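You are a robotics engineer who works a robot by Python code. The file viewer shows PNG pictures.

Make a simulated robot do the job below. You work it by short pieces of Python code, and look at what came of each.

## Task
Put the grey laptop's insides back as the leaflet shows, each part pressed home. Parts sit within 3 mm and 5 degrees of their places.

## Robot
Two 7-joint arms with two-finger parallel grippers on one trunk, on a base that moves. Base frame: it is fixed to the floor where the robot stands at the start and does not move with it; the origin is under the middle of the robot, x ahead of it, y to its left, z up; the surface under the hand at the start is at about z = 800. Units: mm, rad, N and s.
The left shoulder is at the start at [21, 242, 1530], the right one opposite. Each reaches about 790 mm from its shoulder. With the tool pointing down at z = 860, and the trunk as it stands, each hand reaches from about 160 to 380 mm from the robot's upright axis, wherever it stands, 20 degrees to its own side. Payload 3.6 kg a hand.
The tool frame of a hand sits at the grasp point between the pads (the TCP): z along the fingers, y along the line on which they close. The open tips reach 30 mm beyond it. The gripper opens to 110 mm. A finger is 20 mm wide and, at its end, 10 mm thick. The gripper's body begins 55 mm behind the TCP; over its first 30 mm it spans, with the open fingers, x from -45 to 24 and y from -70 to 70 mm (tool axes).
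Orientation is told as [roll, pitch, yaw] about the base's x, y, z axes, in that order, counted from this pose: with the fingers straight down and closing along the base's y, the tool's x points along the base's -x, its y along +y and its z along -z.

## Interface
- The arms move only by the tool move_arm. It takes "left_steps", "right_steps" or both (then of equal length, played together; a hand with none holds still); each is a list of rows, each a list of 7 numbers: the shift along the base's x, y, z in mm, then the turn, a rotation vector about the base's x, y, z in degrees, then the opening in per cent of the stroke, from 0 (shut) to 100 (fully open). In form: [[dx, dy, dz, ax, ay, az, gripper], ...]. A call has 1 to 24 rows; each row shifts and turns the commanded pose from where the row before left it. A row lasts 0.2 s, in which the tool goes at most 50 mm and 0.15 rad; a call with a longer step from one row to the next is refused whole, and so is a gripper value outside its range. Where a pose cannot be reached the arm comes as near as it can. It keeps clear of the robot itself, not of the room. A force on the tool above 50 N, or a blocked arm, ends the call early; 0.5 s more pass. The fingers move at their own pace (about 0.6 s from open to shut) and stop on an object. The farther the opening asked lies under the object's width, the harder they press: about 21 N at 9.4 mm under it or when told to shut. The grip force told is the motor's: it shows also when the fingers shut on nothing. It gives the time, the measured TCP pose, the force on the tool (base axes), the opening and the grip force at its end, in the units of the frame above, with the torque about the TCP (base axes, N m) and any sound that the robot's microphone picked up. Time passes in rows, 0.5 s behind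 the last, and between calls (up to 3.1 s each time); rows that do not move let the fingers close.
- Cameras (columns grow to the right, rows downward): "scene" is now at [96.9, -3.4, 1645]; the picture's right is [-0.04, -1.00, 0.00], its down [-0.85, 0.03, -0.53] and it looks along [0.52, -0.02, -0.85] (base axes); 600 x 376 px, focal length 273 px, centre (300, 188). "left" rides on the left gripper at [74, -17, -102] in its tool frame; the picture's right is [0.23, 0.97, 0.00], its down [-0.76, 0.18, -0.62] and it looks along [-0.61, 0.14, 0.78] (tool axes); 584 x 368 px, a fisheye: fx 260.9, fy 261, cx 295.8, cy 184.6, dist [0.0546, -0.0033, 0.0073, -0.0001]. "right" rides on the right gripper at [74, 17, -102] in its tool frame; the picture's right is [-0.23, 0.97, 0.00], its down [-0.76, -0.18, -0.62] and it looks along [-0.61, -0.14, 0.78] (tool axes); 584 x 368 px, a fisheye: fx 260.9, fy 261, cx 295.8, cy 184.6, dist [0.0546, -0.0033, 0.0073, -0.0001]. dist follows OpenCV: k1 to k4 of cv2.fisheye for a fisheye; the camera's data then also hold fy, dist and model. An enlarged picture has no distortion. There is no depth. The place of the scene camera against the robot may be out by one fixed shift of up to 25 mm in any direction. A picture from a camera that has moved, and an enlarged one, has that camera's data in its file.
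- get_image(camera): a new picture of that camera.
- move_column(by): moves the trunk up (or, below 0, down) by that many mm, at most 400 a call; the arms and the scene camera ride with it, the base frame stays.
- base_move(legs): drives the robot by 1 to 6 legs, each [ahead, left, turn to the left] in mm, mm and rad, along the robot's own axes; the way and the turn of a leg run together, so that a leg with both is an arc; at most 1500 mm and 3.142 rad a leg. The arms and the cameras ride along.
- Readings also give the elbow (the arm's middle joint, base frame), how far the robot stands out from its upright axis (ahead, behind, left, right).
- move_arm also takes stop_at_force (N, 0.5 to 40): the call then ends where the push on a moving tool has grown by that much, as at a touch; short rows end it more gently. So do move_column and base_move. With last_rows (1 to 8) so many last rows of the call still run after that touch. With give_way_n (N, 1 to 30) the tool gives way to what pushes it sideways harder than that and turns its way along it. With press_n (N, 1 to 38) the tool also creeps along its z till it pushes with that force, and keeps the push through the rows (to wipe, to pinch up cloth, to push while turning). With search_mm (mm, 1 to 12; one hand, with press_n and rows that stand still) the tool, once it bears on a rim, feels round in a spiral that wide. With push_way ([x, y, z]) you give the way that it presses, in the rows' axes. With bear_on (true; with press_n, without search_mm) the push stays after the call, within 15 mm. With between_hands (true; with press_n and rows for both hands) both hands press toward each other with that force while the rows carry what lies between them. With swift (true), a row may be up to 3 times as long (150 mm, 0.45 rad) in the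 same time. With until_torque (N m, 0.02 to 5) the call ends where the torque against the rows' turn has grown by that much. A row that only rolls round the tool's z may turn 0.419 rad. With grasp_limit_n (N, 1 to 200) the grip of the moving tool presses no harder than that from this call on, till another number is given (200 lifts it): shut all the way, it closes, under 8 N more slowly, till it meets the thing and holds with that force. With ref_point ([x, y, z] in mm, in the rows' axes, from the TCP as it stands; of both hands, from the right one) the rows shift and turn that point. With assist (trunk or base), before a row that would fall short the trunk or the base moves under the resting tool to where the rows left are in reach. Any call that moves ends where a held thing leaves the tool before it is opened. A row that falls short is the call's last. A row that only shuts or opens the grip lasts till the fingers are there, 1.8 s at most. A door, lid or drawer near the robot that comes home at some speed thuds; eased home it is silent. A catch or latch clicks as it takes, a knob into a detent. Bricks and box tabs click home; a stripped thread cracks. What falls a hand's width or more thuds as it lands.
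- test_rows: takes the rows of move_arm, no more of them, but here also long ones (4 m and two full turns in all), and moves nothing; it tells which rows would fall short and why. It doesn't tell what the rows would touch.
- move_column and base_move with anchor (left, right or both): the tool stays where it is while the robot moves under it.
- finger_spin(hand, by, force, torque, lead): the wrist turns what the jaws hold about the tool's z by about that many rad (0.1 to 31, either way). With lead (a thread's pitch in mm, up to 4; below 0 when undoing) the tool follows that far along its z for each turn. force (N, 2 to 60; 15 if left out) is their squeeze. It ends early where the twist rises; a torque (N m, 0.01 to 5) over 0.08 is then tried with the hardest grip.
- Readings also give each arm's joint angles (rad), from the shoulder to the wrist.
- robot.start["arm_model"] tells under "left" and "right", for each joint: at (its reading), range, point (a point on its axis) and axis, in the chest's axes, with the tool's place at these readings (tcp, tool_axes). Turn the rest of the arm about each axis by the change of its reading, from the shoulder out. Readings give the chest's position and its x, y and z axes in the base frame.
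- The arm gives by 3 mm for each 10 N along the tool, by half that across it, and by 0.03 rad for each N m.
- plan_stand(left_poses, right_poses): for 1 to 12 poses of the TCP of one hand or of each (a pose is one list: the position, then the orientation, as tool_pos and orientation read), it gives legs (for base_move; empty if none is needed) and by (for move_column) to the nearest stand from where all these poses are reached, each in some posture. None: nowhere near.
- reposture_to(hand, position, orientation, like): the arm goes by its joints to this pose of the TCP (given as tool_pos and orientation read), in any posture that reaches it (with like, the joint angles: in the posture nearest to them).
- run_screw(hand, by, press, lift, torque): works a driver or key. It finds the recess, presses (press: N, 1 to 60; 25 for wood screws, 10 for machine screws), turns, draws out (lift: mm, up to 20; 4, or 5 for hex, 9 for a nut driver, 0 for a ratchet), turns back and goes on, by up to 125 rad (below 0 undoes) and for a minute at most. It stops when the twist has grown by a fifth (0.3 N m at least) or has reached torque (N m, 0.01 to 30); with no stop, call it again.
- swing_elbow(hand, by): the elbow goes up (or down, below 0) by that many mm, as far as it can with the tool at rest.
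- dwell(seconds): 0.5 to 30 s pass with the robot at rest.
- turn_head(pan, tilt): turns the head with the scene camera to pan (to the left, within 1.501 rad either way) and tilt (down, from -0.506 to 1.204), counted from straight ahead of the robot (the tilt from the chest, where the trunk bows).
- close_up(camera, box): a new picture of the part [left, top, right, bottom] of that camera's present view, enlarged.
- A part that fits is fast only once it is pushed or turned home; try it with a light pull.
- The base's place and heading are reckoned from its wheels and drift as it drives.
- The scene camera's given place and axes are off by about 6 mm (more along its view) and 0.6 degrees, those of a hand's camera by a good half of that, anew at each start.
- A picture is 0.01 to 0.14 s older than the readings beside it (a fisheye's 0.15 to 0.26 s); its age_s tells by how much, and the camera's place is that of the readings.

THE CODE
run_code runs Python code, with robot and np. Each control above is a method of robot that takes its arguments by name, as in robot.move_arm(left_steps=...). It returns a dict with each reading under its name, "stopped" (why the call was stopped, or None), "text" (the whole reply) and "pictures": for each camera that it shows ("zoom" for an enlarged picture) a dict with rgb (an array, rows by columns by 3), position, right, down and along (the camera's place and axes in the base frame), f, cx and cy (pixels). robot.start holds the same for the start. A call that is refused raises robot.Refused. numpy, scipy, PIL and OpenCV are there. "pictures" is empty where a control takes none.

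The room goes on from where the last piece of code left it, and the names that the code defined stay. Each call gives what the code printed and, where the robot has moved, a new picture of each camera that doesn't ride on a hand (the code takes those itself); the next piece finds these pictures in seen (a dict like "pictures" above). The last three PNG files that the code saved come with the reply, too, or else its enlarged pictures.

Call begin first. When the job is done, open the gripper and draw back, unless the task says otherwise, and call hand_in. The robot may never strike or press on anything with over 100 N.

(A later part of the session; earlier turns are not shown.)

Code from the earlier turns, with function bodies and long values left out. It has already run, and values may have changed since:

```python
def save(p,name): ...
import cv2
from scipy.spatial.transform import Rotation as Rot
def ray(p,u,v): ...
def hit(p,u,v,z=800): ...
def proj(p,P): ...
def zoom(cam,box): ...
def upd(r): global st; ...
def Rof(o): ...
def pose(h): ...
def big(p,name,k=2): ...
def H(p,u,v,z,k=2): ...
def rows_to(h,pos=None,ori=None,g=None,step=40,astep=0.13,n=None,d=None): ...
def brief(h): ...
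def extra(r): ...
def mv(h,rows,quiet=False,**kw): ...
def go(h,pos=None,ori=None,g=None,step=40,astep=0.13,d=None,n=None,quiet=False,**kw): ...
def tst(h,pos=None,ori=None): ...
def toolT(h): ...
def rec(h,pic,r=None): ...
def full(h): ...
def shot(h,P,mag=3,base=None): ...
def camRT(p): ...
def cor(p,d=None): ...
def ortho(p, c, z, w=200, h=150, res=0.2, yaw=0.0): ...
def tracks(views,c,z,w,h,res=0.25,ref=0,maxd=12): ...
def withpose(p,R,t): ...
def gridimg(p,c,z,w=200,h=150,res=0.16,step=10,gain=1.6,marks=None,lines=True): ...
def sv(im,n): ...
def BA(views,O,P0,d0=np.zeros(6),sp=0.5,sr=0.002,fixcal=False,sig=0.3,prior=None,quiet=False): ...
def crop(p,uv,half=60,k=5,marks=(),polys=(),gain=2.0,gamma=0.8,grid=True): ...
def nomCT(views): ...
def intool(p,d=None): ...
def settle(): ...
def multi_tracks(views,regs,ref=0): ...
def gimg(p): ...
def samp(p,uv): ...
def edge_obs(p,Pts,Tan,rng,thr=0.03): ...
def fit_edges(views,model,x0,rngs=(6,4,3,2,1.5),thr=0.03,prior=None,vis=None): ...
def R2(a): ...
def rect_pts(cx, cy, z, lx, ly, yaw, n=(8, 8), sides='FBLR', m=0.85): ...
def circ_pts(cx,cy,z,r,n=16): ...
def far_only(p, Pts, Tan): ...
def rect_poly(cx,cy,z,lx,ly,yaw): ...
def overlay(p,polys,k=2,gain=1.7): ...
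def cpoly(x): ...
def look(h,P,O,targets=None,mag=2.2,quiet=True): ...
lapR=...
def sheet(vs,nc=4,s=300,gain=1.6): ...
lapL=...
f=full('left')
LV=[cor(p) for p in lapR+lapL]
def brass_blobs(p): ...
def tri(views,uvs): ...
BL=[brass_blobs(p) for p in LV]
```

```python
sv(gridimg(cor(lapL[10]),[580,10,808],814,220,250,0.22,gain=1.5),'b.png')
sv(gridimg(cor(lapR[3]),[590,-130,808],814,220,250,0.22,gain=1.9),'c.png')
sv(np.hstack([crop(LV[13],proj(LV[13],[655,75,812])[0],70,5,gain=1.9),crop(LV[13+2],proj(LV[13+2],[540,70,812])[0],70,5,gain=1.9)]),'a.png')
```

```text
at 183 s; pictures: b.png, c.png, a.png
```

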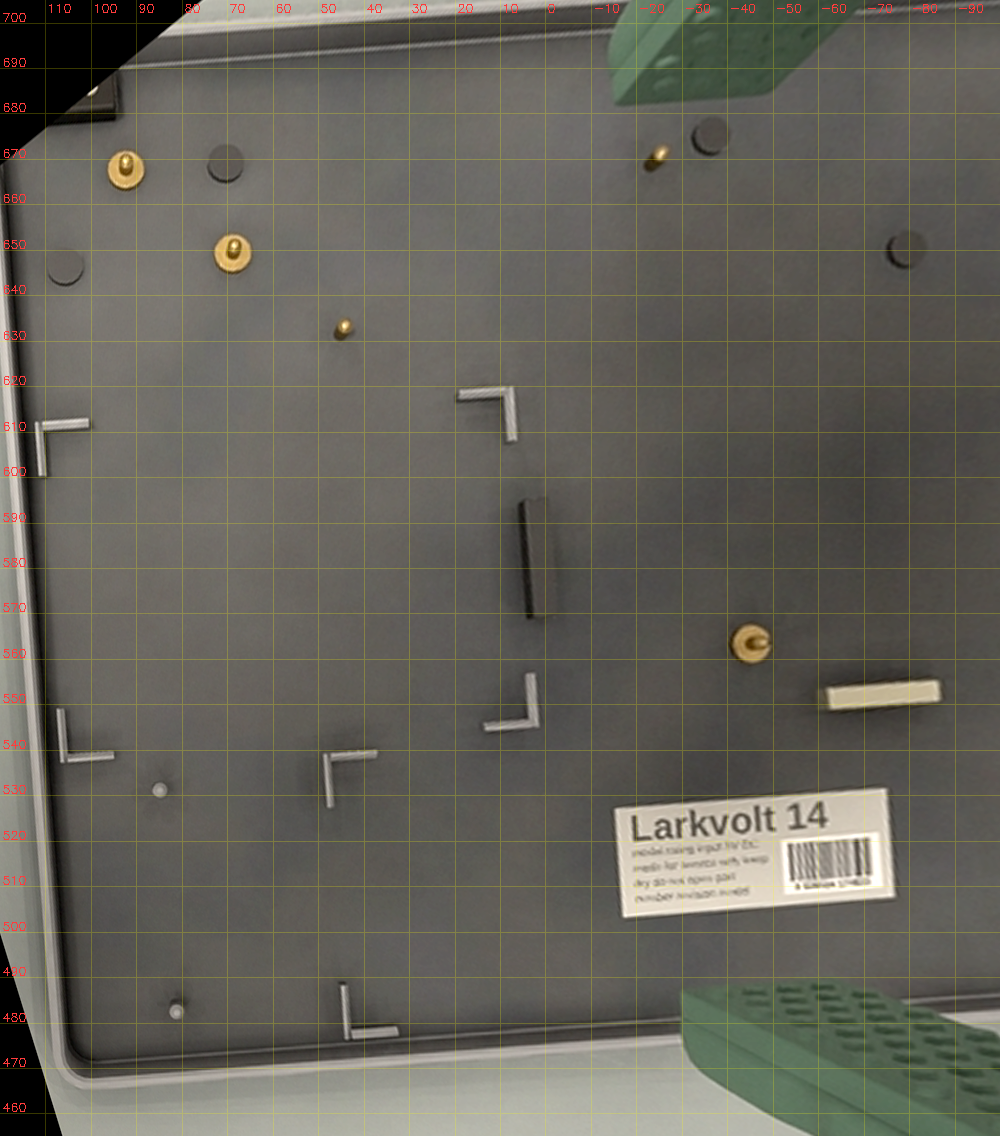

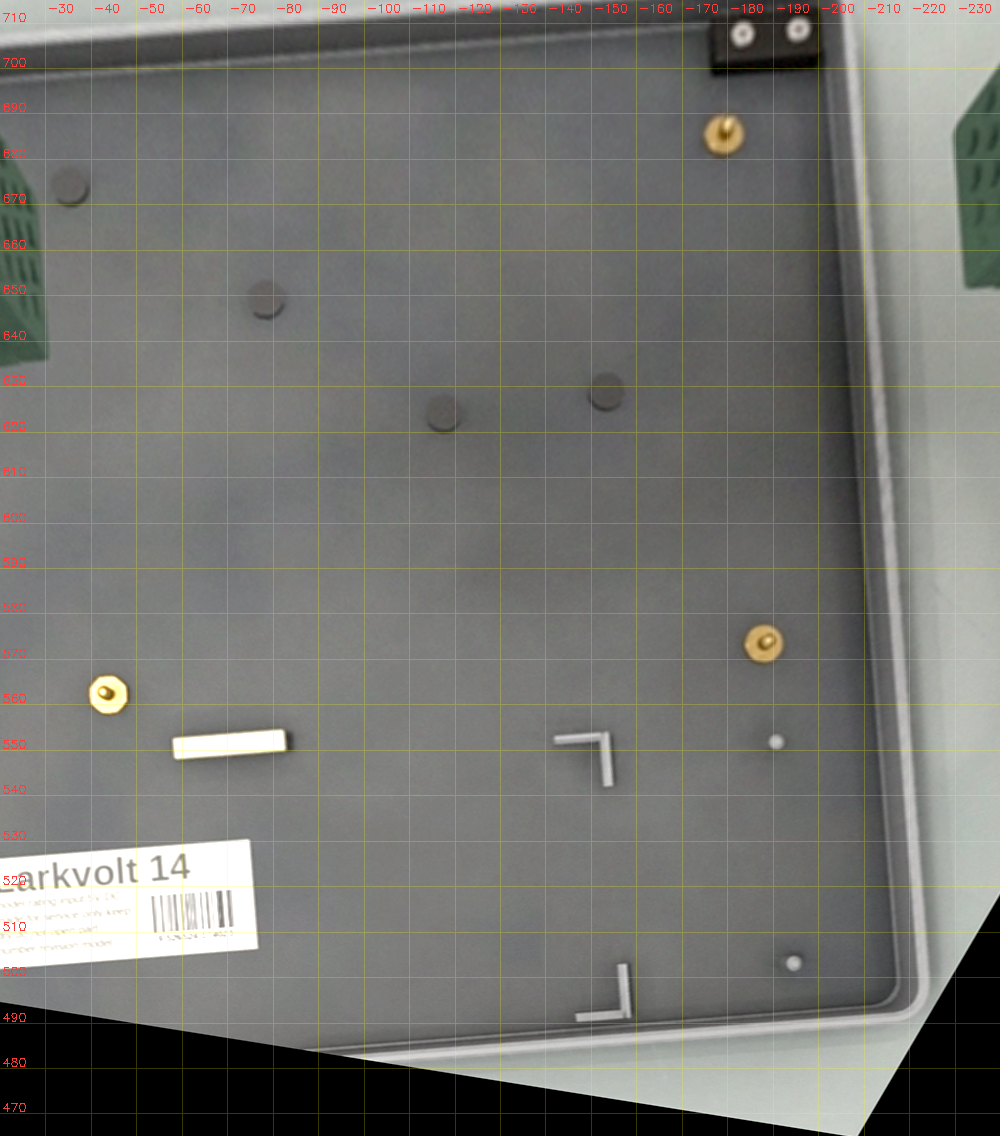

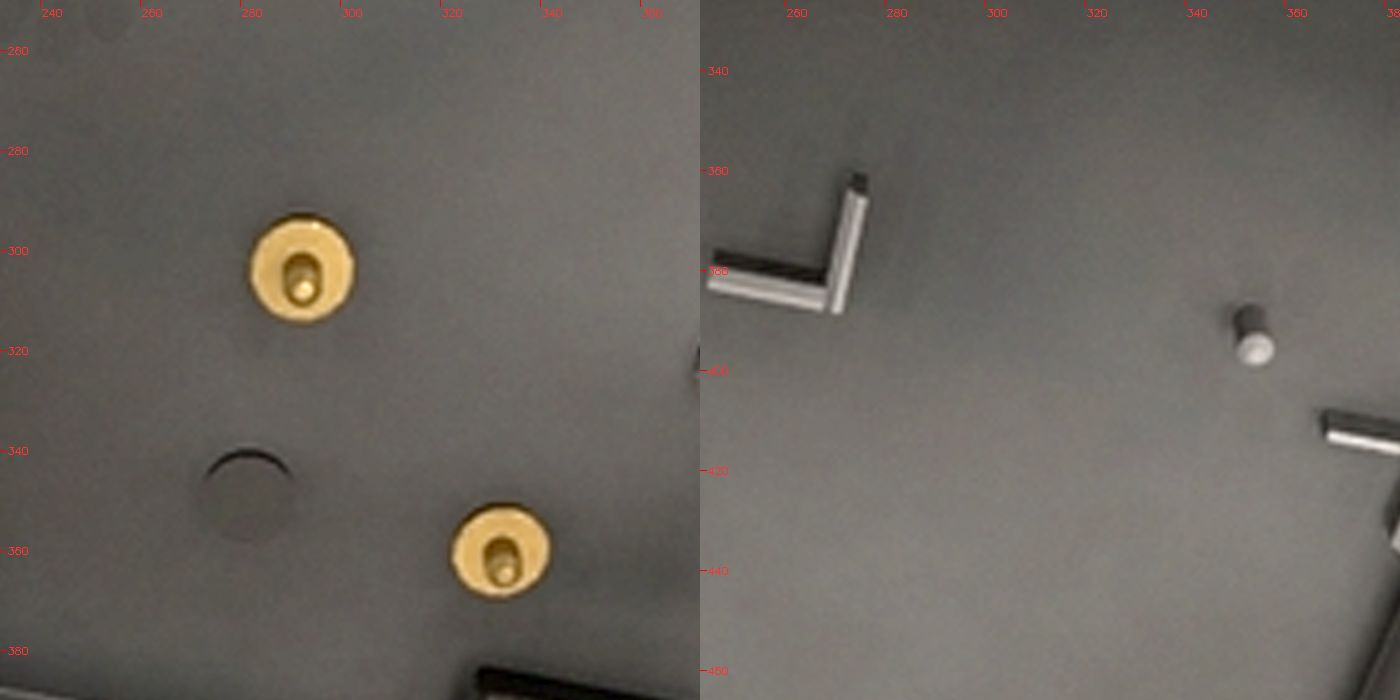

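```python
def gmask(p):
    if 'gm' not in p:
        im=cv2.GaussianBlur(np.asarray(p['rgb']).astype(np.float32),(0,0),1.5)+3
        m=((im[...,1]>1.22*im[...,0])&(im[...,1]>1.1*im[...,2])).astype(np.uint8); m=cv2.morphologyEx(m,cv2.MORPH_OPEN,np.ones((5,5),np.uint8))
        p['gm']=cv2.dilate(m,np.ones((9,9),np.uint8))
    return p['gm']
def unmasked(p,uv):
    m=gmask(p); u=np.clip(uv.round().astype(int),0,[m.shape[1]-1,m.shape[0]-1]); return m[u[:,1],u[:,0]]==0
def cyl(A,B,r,cam,n=4,m=(0.2,0.8)):
    A,B=np.array(A,float),np.array(B,float); a=(B-A)/np.linalg.norm(B-A); Q=A+np.linspace(*m,n)[:,None]*(B-A); s=np.cross(a,Q-cam); s/=np.linalg.norm(s,axis=1,keepdims=True)
    return np.vstack([Q+r*s,Q-r*s]),np.tile(a,(2*n,1))
def pin_pts(x,y,z,r,cam,h=2.0):
    Q=np.array([x,y,z]); v=Q-cam; v/=np.linalg.norm(v); s=np.cross([0,0,1.],v); s/=np.linalg.norm(s); u=np.cross(v,s)
    a=np.radians([-90,-60,-30,0,30,60,90]); P=Q+r*(np.cos(a)[:,None]*u+np.sin(a)[:,None]*s); T=-np.sin(a)[:,None]*u+np.cos(a)[:,None]*s
    P2,T2=cyl([x,y,z-h],[x,y,z],r,cam,2,(0,0.5)); return np.vstack([P,P2]),np.vstack([T,T2])
LYAW=0.075
def fpts(kind,x,cam,par=None):
    if kind=='c': return circ_pts(*x,12)
    if kind=='r': return rect_pts(*x,**(par or {}))
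    if kind=='p': return pin_pts(*x,cam)
    if kind=='L':
        ex=np.r_[R2(LYAW)@[par[0],0],0]; ey=np.r_[R2(LYAW)@[0,par[1]],0]; Q=np.array(x[:3])
        a=cyl(Q,Q+ex*11,1.0,cam,4,(0.3,0.85));b=cyl(Q,Q+ey*11,1.0,cam,4,(0.3,0.85)); return np.vstack([a[0],b[0]]),np.vstack([a[1],b[1]])
    if kind=='s':
        return rect_pts(*x,**par)
def moved(p,e):
    R,t=camRT(p); Re=Rot.from_rotvec(np.array(e[3:])/1000).as_matrix(); c=p.get('tp',t)
    q=dict(p); R=Re@R; q['position']=Re@(t-c)+c+e[:3]; q['right'],q['down'],q['along']=R[:,0],R[:,1],R[:,2]; return q
def joint(views,feats,E=None,rngs=(7,5,3,2,1.5),sp=0.8,sr=2.0,fix=False,thr=0.04,mask=True,verbose=True,hand_off=None):
    # feats: name -> [kind,x,prior,par]
    names=list(feats); nv=len(views); E=np.zeros((nv,6)) if E is None else np.array(E,float)
    X=[np.array(feats[n][1],float) for n in names]; X0=[x.copy() for x in X]; off=np.cumsum([6*nv]+[0 if fix else len(x) for x in X])
    for p in views: gimg(p); gmask(p)
    for rng in rngs:
        ob=[]
        for i,p in enumerate(views):
            q=moved(p,E[i]); cam=np.array(q['position'])
            for j,n in enumerate(names):
                Pts,Tan=fpts(feats[n][0],X[j],cam,feats[n][3]); uv=proj(q,Pts)
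                if not ((uv>6)&(uv<578)).all(1).any(): continue
                o,nr,ok=edge_obs(q,Pts,Tan,rng*q['f']/500,thr)
                if mask: ok&=unmasked(p,uv)
                if ok.sum()>=3: ob.append((i,j,o[ok],nr[ok],ok))
        for it in range(3):
            Q=[moved(p,E[i]) for i,p in enumerate(views)]; Qd=[[moved(p,E[i]+0.01*np.eye(6)[k]) for k in range(6)] for i,p in enumerate(views)]
            A=np.zeros((off[-1],off[-1]));b=np.zeros(off[-1]); stat={}; allr=[]
            for i,j,o,nr,ok in ob:
                f_=feats[names[j]]; cam=np.array(Q[i]['position']); Pts=fpts(f_[0],X[j],cam,f_[3])[0][ok]
                r=((proj(Q[i],Pts)-o)*nr).sum(1); J=[(((proj(Qd[i][k],Pts)-o)*nr).sum(1)-r)/0.01 for k in range(6)]; ix=list(range(6*i,6*i+6))
                if not fix:
                    for k in range(len(X[j])):
                        x=X[j].copy();x[k]+=1e-4; J.append((((proj(Q[i],fpts(f_[0],x,cam,f_[3])[0][ok])-o)*nr).sum(1)-r)/1e-4); ix.append(off[j]+k)
                J=np.array(J).T; w=1/(1+(r/max(0.4,rng/4*Q[i]['f']/500))**2)/0.7**2
                A[np.ix_(ix,ix)]+=J.T@(J*w[:,None]); b[ix]-=J.T@(w*r); stat.setdefault(names[j],[]).append(r); allr.append((i,r))
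            s=np.tile(np.r_[np.broadcast_to(sp,3),np.broadcast_to(sr,3)],nv); A[np.arange(6*nv),np.arange(6*nv)]+=1/s**2; b[:6*nv]-=E.ravel()/s**2
            if not fix:
                for j,n in enumerate(names):
                    s=np.array(feats[n][2],float); k=np.arange(off[j],off[j+1]); A[k,k]+=1/s**2; b[k]-=(X[j]-X0[j])/s**2
            dx=np.linalg.solve(A,b); E+=dx[:6*nv].reshape(nv,6)
            if not fix:
                for j in range(len(X)): X[j]=X[j]+dx[off[j]:off[j+1]]
    out={n:[feats[n][0],X[j],feats[n][2],feats[n][3]] for j,n in enumerate(names)}
    if verbose:
        for n in names:
            if n in stat: r=np.concatenate(stat[n]); print(n,np.round(out[n][1],3).tolist() if not fix else '',len(stat[n]),'inl %.2f med %.2f'%(np.mean(abs(r)<0.8),np.median(abs(r))))
    return out,E,[moved(p,E[i]) for i,p in enumerate(views)]
def drawf(p,feats,k=2,gain=1.7):
    im=overlay(p,[],k,gain)
    for n,f_ in feats.items():
        for u,v in (proj(p,fpts(f_[0],f_[1],np.array(p['position']),f_[3])[0])+0.5)*k-0.5:
            if 0<u<im.shape[1] and 0<v<im.shape[0]: cv2.circle(im,(int(u*16),int(v*16)),16,(255,0,255),-1,cv2.LINE_AA,4)
    return im
pc=[3,3,3,.2]; pr=[3,3,3,1,1,0.02]
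LF={n:['c',x+[4.05],pc,None] for n,x in dict(m1=[562.8,-44.6,814],m2=[573.5,-188.4,814],m3=[685,-179.7,814],u1=[667.3,92.2,814],u2=[648.8,69,814]).items()}
LF['label']=['r',[517.2,-46.2,812.5,24,60,0.075],pr,None]; LF['wcon']=['r',[551.6,-71.8,817,4.5,25,0.075],pr,dict(n=(3,6),m=0.7)]
LF,E,LVr=joint(LV,LF,rngs=(8,6,4,3,2))
print(E)
```

```text
m1 [562.768, -44.802, 814.303, 3.961] 20 inl 0.97 med 0.11
m2 [573.683, -188.491, 814.448, 3.971] 10 inl 0.99 med 0.10
m3 [685.311, -179.957, 814.666, 4.011] 9 inl 1.00 med 0.10
u1 [666.7, 92.628, 814.319, 3.93] 10 inl 0.98 med 0.13
u2 [648.455, 69.152, 814.335, 3.905] 13 inl 0.97 med 0.13
label [516.699, -46.308, 812.798, 24.257, 60.357, 0.076] 19 inl 1.00 med 0.08
wcon [551.502, -71.744, 817.103, 4.668, 24.181, 0.077] 19 inl 1.00 med 0.10
[[ 1.29 -0.44 -0.4  -0.49 -0.65 -0.14]
 [ 0.89 -0.16  0.09 -0.07 -0.41 -0.21]
 [ 1.35  0.82  0.28  0.31 -0.62  0.46]
 [ 0.43 -0.72 -0.55 -1.02 -0.95 -1.45]
 [ 0.64 -0.12 -0.5  -0.38 -0.32  0.27]
 [ 0.4   0.79 -0.47  0.94  0.08 -1.03]
 [-0.1  -1.57 -0.3  -1.    0.19 -1.27]
 [ 0.75 -0.18 -0.06 -0.2  -0.78  0.09]
 [ 1.58  1.35  0.53  0.45 -0.78 -0.29]
 [ 0.27  0.72 -0.32 -0.07 -0.45 -1.41]
 [-0.37  0.25 -0.27 -0.44 -0.2  -0.23]
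 [ 0.3  -0.12  0.41 -0.22  0.12  0.01]
 [ 1.81 -0.23  0.44  0.04 -0.6  -0.3 ]
 [-0.51  0.22 -0.38  0.09  0.23 -0.56]
 [-0.96 -0.3  -0.22 -0.    0.48 -1.44]
 [-0.76 -0.69  0.18 -0.46  0.17 -0.28]
 [-0.99 -0.43  0.53 -0.93  1.26  0.65]
 [ 0.5  -0.67  0.03 -0.21 -0.29 -0.08]
 [-1.3   0.27  0.09  0.37  0.47  0.99]
 [-1.    1.05  0.61  1.08  0.83 -0.46]
 [-0.74 -0.08 -0.73  0.43  0.87 -0.07]
 [-0.76 -0.37  0.82 -0.97  0.11  0.24]
 [-0.9  -0.28 -0.21 -0.09  0.67 -0.44]
 [-0.59  0.21 -0.32 -0.19  0.71  0.34]
 [ 0.42 -0.14 -0.16  0.24 -0.42 -0.74]
 [-0.58 -0.38  0.59 -0.85  0.36 -0.85]
 [-1.01  1.19  0.14  0.56  0.64 -0.14]]
at 183 s; pictures: none, as the robot has not moved
```

```python
def lift(p,X,z):
    o=np.array(p['position']);d=np.array(X,float)-o; return o+d*(z-o[2])/d[2]
a_,b_=LV[23],LV[3]
def li(p,i,x,y,z): return list(lift(p,[x,y,814],z)+np.r_[E[i,:2],0])
pl=[3,3,2]; pp=[3,3,2,.2]
for n,(x,y,sg) in dict(sFL=(611.2,111.2,(-1,-1)),sFR=(618.7,7.8,(-1,1)),sBL=(538.2,106.1,(1,-1)),sBR=(546.1,2.5,(1,1)),bFL=(538.4,48.1,(-1,-1)),bBL=(477.5,43.7,(1,-1))).items(): LF[n]=['L',li(a_,23,x,y,816.5),pl,sg]
for n,(x,y,sg) in dict(bFR=(552.8,-153.1,(-1,1)),bBR=(491.9,-157.7,(1,1))).items(): LF[n]=['L',li(b_,3,x,y,816.5),pl,sg]
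for n,(x,y) in dict(kL1=(531.2,84.8),kL2=(482.3,81.3),f1=(633.2,44.1),f2=(671.3,-25.4)).items(): LF[n]=['p',li(a_,23,x,y,817.5)+[1.6],pp,None]
for n,(x,y) in dict(kR1=(551.7,-190.7),kR2=(503.1,-194.7)).items(): LF[n]=['p',li(b_,3,x,y,817.5)+[1.6],pp,None]
LF['bcon']=['r',li(a_,23,582.2,1.2,817.5)+[26,4.5,0.075],pr,dict(n=(6,3),m=0.7)]
for n in ('m1','m2','m3','u1','u2'): LF[n+'p']=['p',[LF[n][1][0],LF[n][1][1],818,1.6],[.3,.3,2,.2],None]
LF2,E,LVr=joint(LV,LF,E,rngs=(4,3,2,1.5))
sv(drawf(LVr[14],LF2),'a.png');sv(drawf(LVr[9],LF2),'b.png')
```

```text
m1 [562.769, -44.817, 814.265, 3.962] 20 inl 0.98 med 0.11
m2 [573.707, -188.501, 814.384, 3.967] 10 inl 0.99 med 0.10
m3 [685.35, -179.956, 814.536, 4.008] 9 inl 0.99 med 0.11
u1 [666.692, 92.675, 814.249, 3.926] 10 inl 0.98 med 0.11
u2 [648.448, 69.188, 814.213, 3.908] 13 inl 0.97 med 0.11
label [516.699, -46.332, 812.768, 24.263, 60.354, 0.076] 19 inl 1.00 med 0.10
wcon [551.511, -71.758, 817.056, 4.668, 24.18, 0.077] 19 inl 1.00 med 0.10
sFL [609.891, 111.724, 815.997] 8 inl 0.97 med 0.14
sFR [617.656, 9.363, 816.132] 19 inl 1.00 med 0.16
sBL [537.495, 106.226, 816.158] 10 inl 0.77 med 0.34
sBR [545.274, 3.858, 816.192] 17 inl 0.80 med 0.44
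bFL [537.832, 49.002, 816.041] 15 inl 0.78 med 0.31
bBL [477.315, 44.48, 815.835] 10 inl 0.89 med 0.25
bFR [553.203, -153.209, 816.299] 15 inl 0.88 med 0.17
bBR [492.834, -157.81, 816.271] 10 inl 0.92 med 0.17
kL1 [530.731, 85.342, 817.181, 1.496] 9 inl 0.93 med 0.14
kL2 [482.866, 81.699, 817.794, 1.494] 6 inl 0.98 med 0.09
f1 [630.976, 44.989, 817.686, 1.182] 18 inl 0.77 med 0.47
f2 [668.472, -23.044, 818.305, 0.778] 16 inl 0.95 med 0.22
kR1 [551.766, -190.151, 817.541, 1.486] 10 inl 0.92 med 0.17
kR2 [503.872, -193.784, 817.489, 1.493] 7 inl 0.97 med 0.13
bcon [581.199, 2.503, 816.799, 25.391, 5.202, 0.081] 21 inl 0.90 med 0.20
m1p [562.79, -44.803, 817.361, 1.513] 20 inl 0.90 med 0.18
m2p [573.713, -188.51, 817.635, 1.494] 10 inl 0.95 med 0.10
m3p [685.346, -179.991, 817.467, 1.554] 8 inl 0.91 med 0.11
u1p [666.71, 92.682, 817.075, 1.563] 9 inl 0.95 med 0.12
u2p [648.444, 69.196, 817.141, 1.553] 13 inl 0.91 med 0.12
at 183 s; pictures: a.png, b.png
```

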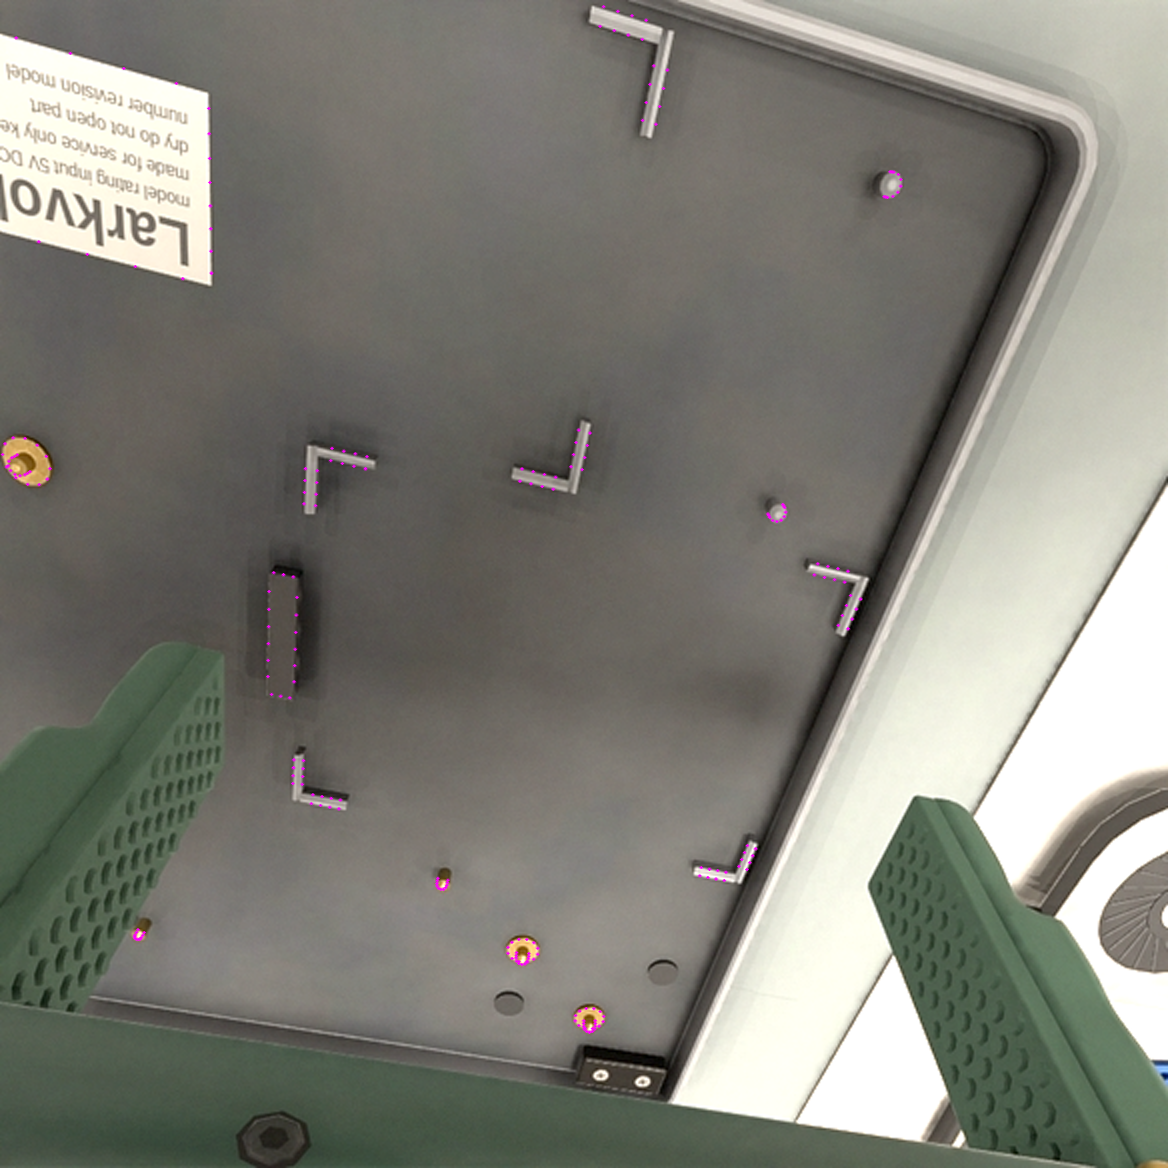

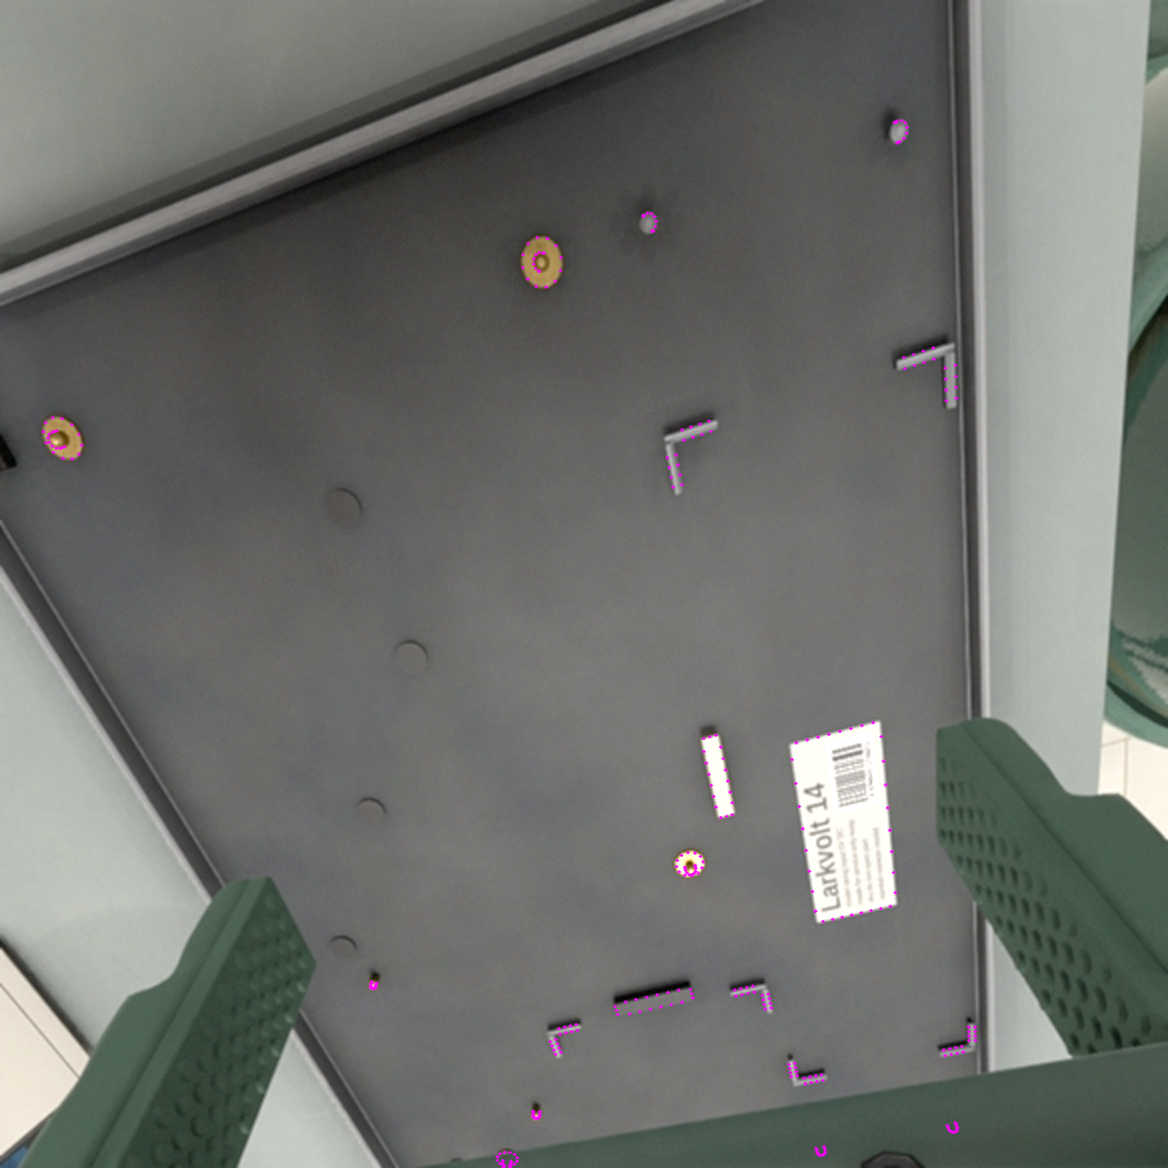

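```python
LF=LF2
U=[675,335,812]
usbV=[]
for Pp,Oo in [([680,335,875],[0,0,0.07]),([700,310,885],[0,0,0.07]),([660,350,870],[0,0,0.4]),([670,330,875],[0,0,-0.7]),([670,330,875],[0,0,-1.5]),([670,300,875],[0,0,-1.5])]:
    usbV+=look('left',Pp,Oo,[U],mag=3.5)
sv(sheet(usbV,3,450,1.2),'a.png')
sv(gridimg(cor(usbV[1]),U,812,90,70,0.08,step=5,gain=1.2),'b.png')
print(brief('left'))
```

```text
left pos [668.6, 300.0, 873.4] ori [-0.003, 0.005, -1.5] F [-0.3, -0.8, 0.5] T [-0.02, 0.01, 0.0] open 109.8 gf 0.0 elbow [395.8, 385.7, 1114.4]
at 194 s; pictures: scene, a.png, b.png
```

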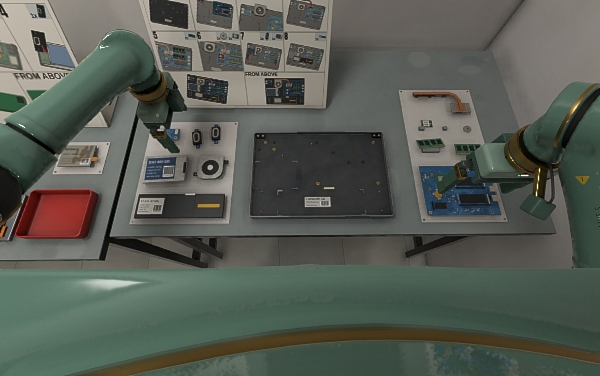

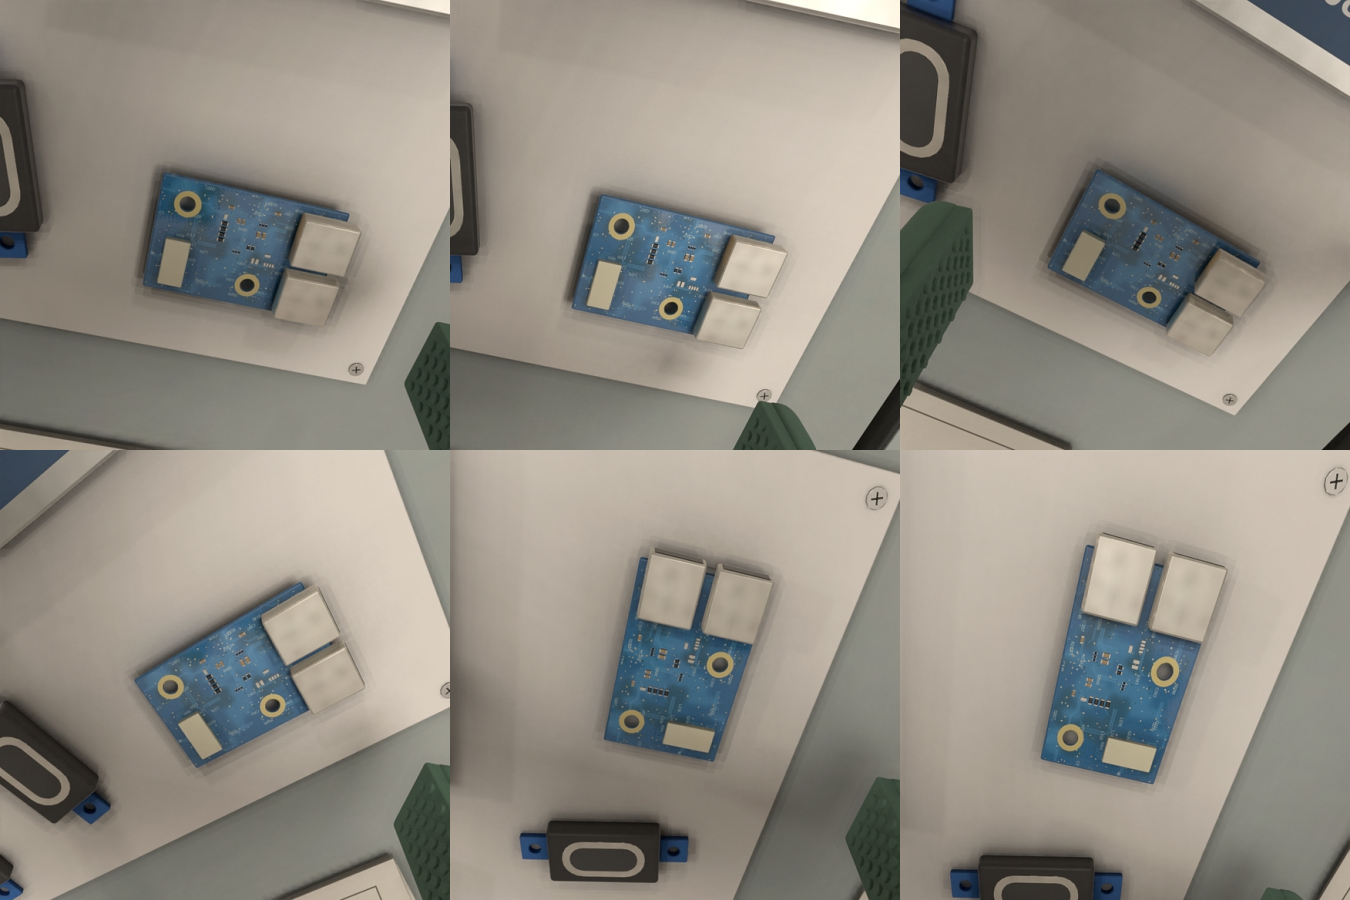

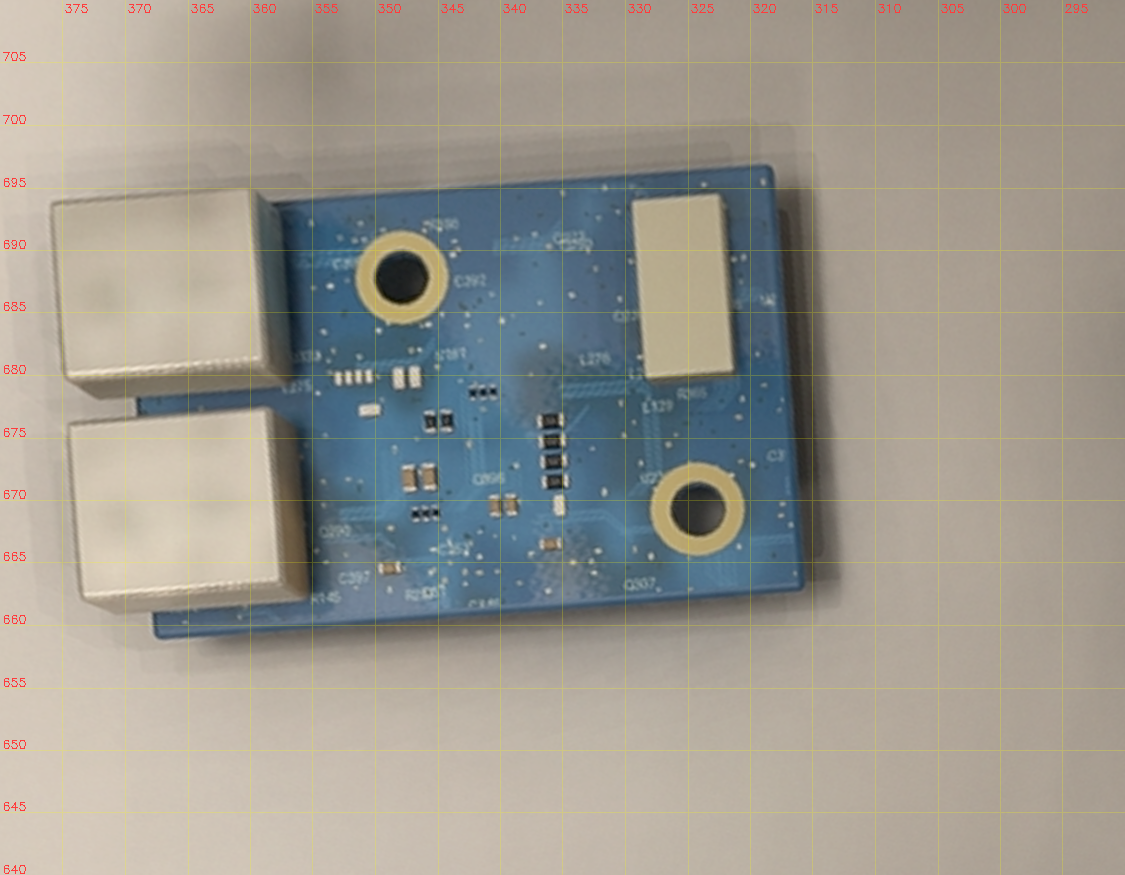

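```python
UV=[cor(p) for p in usbV]
UF=dict(h1=['c',[687.8,347.9,812,3.65],[3,3,3,.1],None],h2=['c',[669.3,324.2,812,3.65],[3,3,3,.1],None],board=['r',[678,343,812,34,52,0.07],pr,None])
UF,Eu,UVr=joint(UV,UF,rngs=(7,5,3,2),sp=0.8)
UF.update(con=['r',[686.3,325,815,14,7,0.07],pr,dict(n=(4,3),m=0.7)],p1=['r',[686,365,818,14,16,0.07],pr,dict(n=(4,4),m=0.7)],p2=['r',[668.2,364,818,14,16,0.07],pr,dict(n=(4,4),m=0.7)])
UF,Eu,UVr=joint(UV,UF,Eu,rngs=(4,3,2,1.5))
print(Eu)
sv(np.vstack([np.hstack([drawf(UVr[i],UF,1,1.2) for i in ii]) for ii in ((0,1),(3,5))]),'a.png')
sv(np.vstack([np.hstack([gridimg(LVr[i],[675,80,0],z,90,60,0.15,step=5) for i in (13,24)]) for z in (813,818,824)]),'b.png')
```

```text
h1 [688.187, 347.398, 809.627, 3.014] 6 inl 0.41 med 0.95
h2 [669.759, 323.762, 808.969, 3.044] 6 inl 0.43 med 0.96
board [677.505, 343.409, 810.044, 33.918, 53.413, 0.074] 6 inl 0.80 med 0.27
h1 [687.651, 347.391, 810.983, 2.918] 6 inl 0.56 med 0.72
h2 [669.404, 323.904, 810.414, 2.938] 6 inl 0.52 med 0.74
board [677.039, 343.561, 810.517, 34.118, 53.483, 0.076] 6 inl 0.86 med 0.28
con [686.156, 325.018, 813.31, 15.73, 7.038, 0.077] 6 inl 0.93 med 0.17
p1 [684.879, 364.753, 817.378, 14.962, 16.076, 0.074] 6 inl 0.61 med 0.44
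p2 [667.217, 363.27, 817.235, 13.591, 15.837, 0.081] 6 inl 0.74 med 0.31
[[ 0.56  0.25  1.07  0.66 -0.11 -0.27]
 [-1.2  -0.17 -0.53  0.3   0.81 -0.91]
 [-0.72 -0.07  0.77  0.36  1.24 -0.44]
 [ 0.6  -0.02 -0.15  0.01 -0.01 -0.57]
 [ 0.27  0.23 -0.71  0.58 -0.59  0.57]
 [ 0.75 -0.18 -0.46 -0.78 -0.45  1.28]]
at 194 s; pictures: a.png, b.png
```

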